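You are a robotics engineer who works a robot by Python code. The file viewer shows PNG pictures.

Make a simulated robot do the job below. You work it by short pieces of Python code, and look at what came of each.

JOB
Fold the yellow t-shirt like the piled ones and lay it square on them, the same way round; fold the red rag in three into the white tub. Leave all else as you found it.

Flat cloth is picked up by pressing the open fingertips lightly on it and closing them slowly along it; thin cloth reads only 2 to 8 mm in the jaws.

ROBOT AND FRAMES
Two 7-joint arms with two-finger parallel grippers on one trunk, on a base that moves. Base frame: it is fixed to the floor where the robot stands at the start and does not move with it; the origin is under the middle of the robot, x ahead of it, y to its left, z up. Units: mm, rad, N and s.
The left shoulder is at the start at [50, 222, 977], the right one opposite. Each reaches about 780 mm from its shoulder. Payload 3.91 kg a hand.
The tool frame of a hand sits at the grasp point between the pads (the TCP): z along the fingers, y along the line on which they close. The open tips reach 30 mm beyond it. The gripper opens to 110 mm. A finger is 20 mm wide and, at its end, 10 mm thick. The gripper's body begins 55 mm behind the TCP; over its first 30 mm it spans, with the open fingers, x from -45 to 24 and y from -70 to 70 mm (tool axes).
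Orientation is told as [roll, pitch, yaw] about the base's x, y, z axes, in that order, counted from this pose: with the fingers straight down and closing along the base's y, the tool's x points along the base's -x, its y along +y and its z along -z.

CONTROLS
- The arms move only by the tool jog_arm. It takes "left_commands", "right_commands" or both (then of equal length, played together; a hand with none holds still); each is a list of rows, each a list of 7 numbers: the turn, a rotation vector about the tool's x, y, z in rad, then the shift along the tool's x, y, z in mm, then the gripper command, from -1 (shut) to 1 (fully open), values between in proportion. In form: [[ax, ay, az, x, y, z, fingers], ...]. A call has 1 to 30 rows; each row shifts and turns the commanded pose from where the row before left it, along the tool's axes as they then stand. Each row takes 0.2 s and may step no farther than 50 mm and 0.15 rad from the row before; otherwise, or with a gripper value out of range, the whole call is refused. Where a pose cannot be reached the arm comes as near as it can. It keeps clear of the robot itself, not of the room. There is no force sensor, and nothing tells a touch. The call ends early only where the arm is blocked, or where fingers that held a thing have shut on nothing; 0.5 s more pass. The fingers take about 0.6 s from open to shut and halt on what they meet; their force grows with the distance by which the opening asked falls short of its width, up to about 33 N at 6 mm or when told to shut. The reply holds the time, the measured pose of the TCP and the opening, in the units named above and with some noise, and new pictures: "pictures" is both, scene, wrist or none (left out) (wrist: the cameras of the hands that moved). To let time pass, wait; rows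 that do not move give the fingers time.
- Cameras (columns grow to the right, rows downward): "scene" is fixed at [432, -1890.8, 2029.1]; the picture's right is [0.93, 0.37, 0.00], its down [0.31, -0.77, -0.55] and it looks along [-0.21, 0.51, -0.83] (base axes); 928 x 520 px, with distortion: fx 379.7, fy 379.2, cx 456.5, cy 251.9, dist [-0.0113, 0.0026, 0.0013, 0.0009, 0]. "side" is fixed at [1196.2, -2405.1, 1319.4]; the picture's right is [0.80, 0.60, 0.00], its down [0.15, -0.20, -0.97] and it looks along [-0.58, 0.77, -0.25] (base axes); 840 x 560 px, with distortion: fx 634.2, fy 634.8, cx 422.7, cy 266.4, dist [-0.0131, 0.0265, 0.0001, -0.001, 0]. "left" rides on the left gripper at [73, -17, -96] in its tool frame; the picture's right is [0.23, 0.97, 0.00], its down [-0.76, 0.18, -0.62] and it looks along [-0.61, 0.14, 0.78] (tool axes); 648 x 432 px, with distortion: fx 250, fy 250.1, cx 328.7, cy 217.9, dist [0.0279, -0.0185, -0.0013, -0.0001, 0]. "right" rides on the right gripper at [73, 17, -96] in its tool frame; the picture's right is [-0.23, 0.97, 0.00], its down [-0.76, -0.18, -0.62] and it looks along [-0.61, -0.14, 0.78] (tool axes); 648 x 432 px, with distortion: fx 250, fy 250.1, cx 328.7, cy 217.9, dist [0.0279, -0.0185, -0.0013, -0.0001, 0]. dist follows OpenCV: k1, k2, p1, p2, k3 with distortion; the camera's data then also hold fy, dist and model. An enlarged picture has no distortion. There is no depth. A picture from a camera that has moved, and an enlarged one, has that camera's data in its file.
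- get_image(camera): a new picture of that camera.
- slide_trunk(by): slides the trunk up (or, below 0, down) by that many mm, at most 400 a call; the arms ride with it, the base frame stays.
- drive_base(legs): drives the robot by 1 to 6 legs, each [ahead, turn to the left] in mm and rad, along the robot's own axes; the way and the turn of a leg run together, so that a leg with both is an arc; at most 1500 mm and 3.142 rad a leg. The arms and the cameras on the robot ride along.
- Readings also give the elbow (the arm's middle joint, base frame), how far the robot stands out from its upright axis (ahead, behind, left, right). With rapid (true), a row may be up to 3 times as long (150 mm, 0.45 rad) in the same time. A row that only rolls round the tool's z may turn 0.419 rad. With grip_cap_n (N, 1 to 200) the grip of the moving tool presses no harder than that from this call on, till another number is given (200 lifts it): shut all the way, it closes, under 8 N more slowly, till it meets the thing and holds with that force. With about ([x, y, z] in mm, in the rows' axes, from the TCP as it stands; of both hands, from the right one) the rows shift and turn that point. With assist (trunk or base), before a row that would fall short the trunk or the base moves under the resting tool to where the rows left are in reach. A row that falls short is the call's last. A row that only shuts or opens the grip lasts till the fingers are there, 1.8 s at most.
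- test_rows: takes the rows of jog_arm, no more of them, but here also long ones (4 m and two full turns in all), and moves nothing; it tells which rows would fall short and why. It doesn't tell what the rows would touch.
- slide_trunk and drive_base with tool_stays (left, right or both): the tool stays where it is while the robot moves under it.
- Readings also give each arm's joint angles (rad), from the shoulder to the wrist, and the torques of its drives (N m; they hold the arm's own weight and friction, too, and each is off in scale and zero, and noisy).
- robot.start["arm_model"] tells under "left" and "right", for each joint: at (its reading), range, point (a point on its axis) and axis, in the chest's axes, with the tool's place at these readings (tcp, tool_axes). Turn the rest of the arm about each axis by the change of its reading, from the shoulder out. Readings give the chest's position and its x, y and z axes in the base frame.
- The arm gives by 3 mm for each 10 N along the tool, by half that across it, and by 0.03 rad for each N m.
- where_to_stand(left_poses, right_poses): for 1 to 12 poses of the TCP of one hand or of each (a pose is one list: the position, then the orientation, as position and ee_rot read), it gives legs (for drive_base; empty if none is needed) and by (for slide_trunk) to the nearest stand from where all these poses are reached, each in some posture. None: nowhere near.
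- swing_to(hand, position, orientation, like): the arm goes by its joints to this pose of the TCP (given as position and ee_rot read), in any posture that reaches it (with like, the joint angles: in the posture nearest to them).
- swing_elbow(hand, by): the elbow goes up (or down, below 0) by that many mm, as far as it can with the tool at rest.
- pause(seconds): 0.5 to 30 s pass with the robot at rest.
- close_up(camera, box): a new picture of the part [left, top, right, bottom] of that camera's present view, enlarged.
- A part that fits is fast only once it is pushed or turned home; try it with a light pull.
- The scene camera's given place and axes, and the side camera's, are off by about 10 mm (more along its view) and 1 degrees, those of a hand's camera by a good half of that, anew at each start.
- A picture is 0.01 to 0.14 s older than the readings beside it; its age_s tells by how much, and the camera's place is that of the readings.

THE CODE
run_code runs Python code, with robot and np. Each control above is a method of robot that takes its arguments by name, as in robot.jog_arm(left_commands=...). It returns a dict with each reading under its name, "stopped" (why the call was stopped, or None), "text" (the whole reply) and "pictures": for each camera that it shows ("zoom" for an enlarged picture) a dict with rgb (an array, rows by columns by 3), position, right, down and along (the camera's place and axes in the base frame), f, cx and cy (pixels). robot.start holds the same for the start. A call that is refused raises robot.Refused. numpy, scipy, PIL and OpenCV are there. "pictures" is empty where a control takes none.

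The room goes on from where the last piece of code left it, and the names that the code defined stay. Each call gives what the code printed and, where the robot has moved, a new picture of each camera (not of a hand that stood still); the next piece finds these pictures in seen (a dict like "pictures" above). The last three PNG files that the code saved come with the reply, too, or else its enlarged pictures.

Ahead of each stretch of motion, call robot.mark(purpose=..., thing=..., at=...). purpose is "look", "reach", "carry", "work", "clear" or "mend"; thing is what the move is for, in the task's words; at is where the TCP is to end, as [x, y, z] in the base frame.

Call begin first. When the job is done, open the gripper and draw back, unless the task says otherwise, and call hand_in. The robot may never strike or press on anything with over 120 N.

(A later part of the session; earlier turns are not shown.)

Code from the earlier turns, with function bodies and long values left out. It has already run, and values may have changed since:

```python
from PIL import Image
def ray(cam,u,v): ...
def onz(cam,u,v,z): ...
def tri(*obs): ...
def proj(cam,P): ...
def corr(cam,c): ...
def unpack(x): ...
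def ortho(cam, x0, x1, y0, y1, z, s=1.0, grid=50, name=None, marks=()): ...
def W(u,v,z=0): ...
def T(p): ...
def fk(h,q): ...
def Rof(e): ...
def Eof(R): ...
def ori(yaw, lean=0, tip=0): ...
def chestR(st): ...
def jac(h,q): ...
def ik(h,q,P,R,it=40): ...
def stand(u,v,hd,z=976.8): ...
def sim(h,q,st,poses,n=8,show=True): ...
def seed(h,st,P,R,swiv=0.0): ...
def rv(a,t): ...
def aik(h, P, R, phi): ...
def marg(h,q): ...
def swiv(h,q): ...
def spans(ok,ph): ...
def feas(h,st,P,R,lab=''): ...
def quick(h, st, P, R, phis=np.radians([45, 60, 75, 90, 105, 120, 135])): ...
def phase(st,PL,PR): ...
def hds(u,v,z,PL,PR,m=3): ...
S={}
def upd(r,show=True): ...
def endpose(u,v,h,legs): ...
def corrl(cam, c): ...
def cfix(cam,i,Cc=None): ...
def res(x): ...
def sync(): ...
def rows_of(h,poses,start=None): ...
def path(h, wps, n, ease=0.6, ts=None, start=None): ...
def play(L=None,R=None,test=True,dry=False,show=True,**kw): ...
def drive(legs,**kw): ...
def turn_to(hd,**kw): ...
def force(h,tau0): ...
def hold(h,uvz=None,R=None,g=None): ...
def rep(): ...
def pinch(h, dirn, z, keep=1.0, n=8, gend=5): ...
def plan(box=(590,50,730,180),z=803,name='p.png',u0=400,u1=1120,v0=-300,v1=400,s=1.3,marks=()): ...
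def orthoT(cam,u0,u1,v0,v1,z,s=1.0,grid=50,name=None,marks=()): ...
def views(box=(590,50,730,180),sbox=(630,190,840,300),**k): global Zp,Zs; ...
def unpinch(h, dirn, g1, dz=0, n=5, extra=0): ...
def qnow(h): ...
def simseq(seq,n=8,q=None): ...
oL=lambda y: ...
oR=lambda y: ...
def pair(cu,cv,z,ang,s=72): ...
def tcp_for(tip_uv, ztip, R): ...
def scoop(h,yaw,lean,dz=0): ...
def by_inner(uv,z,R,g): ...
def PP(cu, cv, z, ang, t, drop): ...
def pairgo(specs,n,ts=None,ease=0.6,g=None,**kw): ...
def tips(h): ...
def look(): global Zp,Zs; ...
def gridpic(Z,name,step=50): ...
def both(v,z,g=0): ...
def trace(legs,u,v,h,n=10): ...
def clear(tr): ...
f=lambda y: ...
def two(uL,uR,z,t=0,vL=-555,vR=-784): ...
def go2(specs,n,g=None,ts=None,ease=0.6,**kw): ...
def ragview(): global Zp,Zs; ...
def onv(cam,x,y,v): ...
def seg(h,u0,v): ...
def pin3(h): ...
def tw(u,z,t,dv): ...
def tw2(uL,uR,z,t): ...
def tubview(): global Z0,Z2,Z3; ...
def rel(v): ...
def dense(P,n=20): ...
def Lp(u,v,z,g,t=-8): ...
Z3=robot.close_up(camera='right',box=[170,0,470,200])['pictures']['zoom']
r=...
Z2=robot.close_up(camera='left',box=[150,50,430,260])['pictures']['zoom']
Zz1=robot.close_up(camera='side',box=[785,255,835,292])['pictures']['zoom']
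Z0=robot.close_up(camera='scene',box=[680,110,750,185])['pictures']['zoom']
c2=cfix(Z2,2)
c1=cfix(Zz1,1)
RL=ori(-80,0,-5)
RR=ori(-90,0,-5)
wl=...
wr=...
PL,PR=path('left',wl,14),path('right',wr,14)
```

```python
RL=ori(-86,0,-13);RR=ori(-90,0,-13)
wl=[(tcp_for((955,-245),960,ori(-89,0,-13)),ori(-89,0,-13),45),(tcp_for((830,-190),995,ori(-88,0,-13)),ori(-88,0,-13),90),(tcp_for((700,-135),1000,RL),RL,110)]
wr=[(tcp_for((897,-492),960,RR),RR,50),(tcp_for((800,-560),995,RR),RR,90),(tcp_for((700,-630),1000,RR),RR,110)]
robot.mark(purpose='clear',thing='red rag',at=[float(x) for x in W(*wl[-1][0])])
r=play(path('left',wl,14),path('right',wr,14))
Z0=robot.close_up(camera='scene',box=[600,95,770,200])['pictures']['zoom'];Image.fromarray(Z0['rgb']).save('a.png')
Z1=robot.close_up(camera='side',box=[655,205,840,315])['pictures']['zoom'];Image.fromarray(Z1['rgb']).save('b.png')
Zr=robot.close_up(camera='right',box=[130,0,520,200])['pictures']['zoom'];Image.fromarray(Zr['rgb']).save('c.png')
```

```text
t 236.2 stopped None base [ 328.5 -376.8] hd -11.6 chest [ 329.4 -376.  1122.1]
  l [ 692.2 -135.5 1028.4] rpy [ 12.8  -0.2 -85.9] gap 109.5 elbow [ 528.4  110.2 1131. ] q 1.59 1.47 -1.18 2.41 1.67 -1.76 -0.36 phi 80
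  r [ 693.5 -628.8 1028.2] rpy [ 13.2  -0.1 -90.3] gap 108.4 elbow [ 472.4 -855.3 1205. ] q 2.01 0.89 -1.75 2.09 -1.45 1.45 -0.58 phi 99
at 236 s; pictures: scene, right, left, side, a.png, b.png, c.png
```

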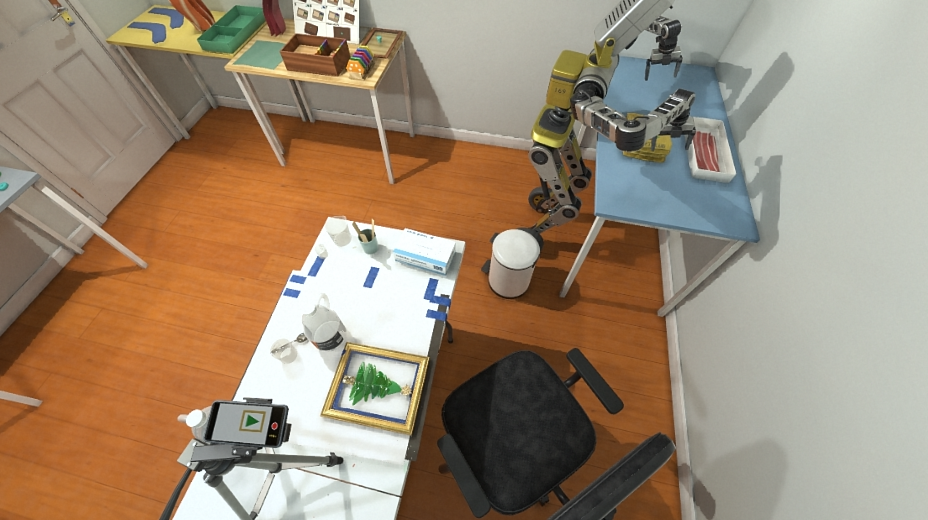

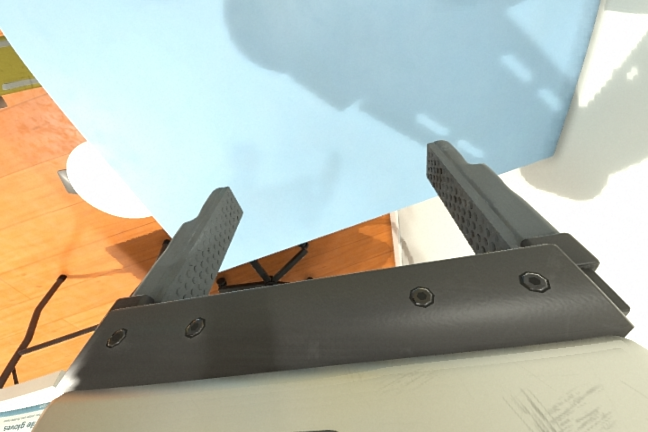

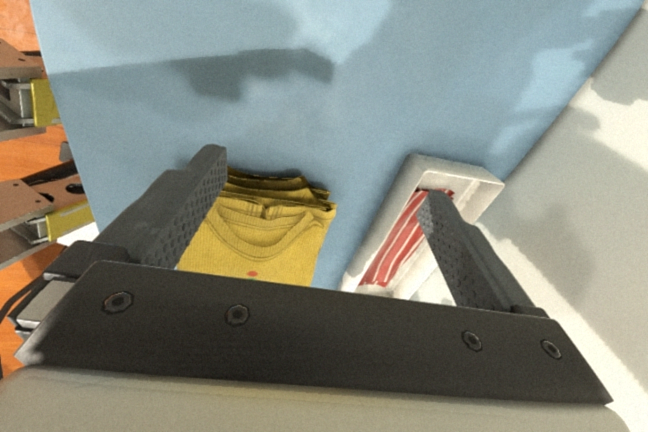

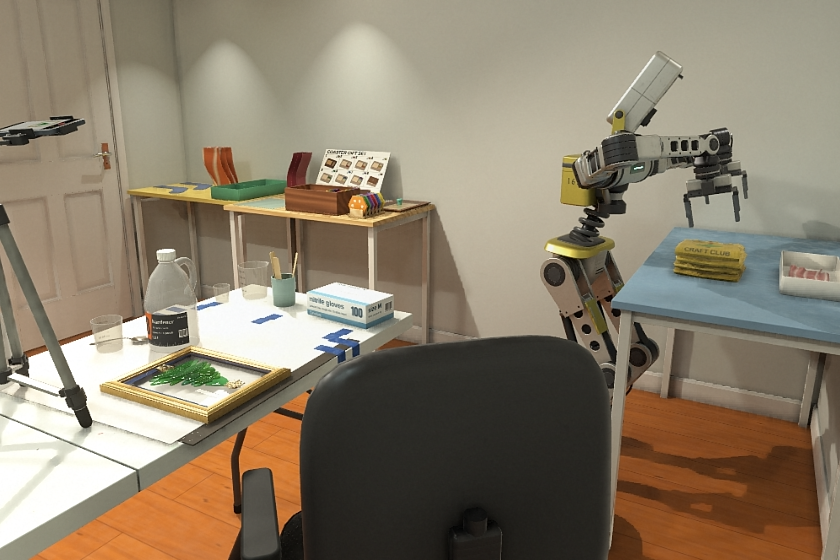

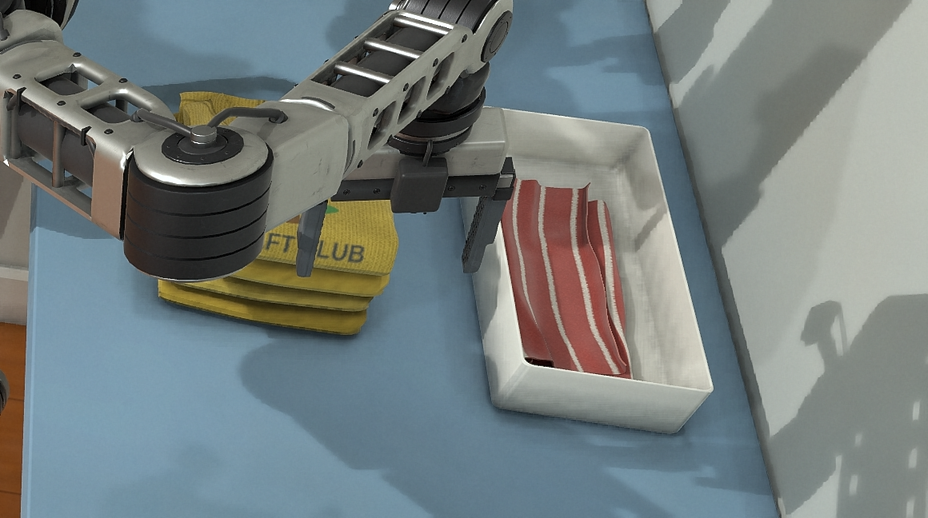

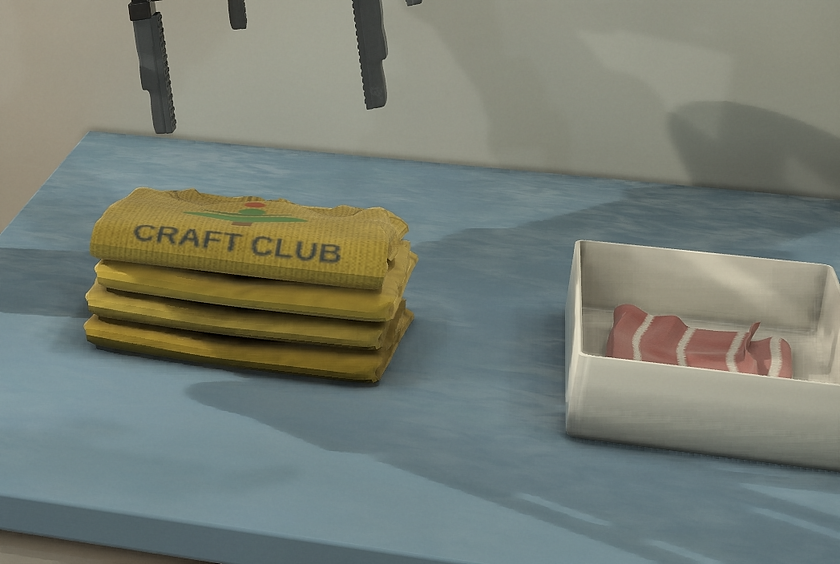

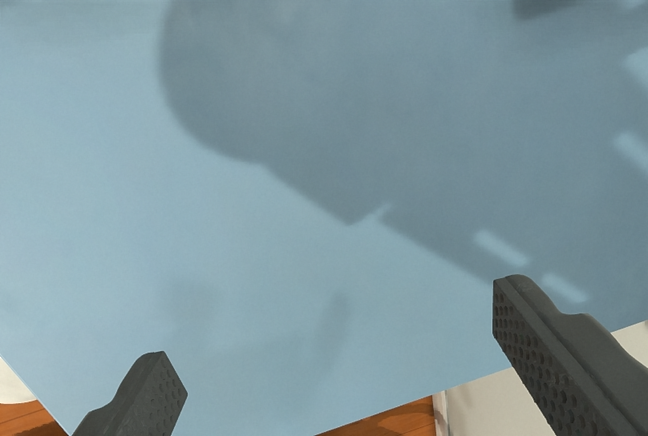

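```python
st=robot.start['pictures']
now={k:robot.get_image(camera=k)['pictures'][k] for k in('scene','side')}
a=np.vstack([st['scene']['rgb'],now['scene']['rgb']]);Image.fromarray(a).save('a.png')
import cv2
box=(440,90,780,320)
crop=lambda im:cv2.resize(im[box[1]:box[3],box[0]:box[2]],None,fx=2.2,fy=2.2,interpolation=cv2.INTER_CUBIC)
Image.fromarray(np.vstack([crop(st['scene']['rgb']),crop(now['scene']['rgb'])])).save('b.png')
Zl=robot.close_up(camera='left',box=[170,140,380,300])['pictures']['zoom'];Image.fromarray(Zl['rgb']).save('c.png')
```

```text
at 236 s; pictures: a.png, b.png, c.png
```

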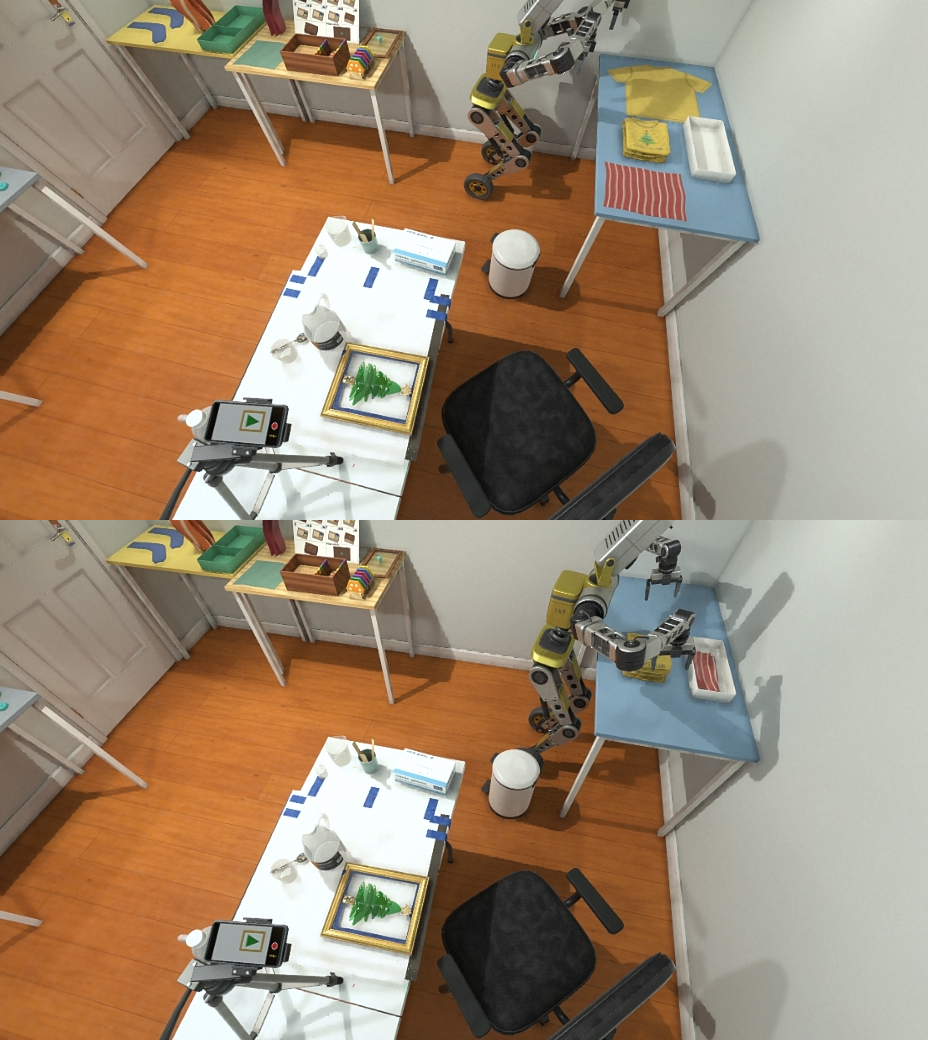

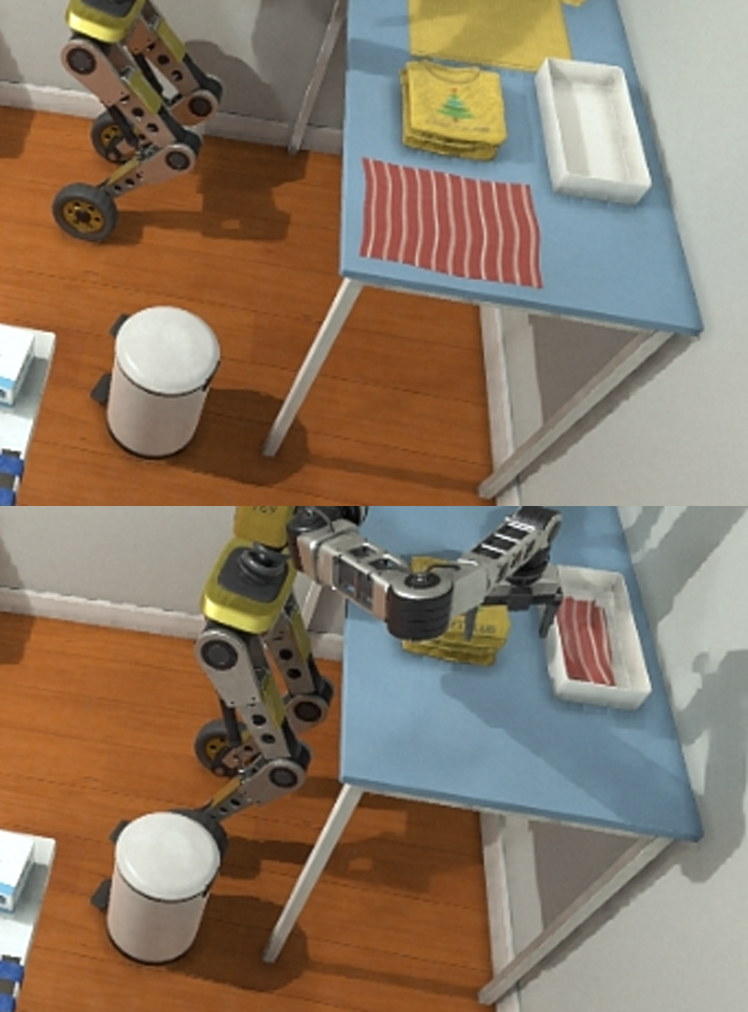

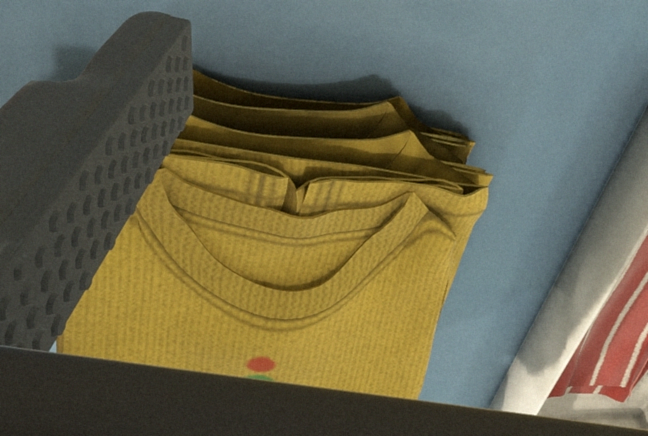

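Request:
hand_in()

```text
Handed in.
```

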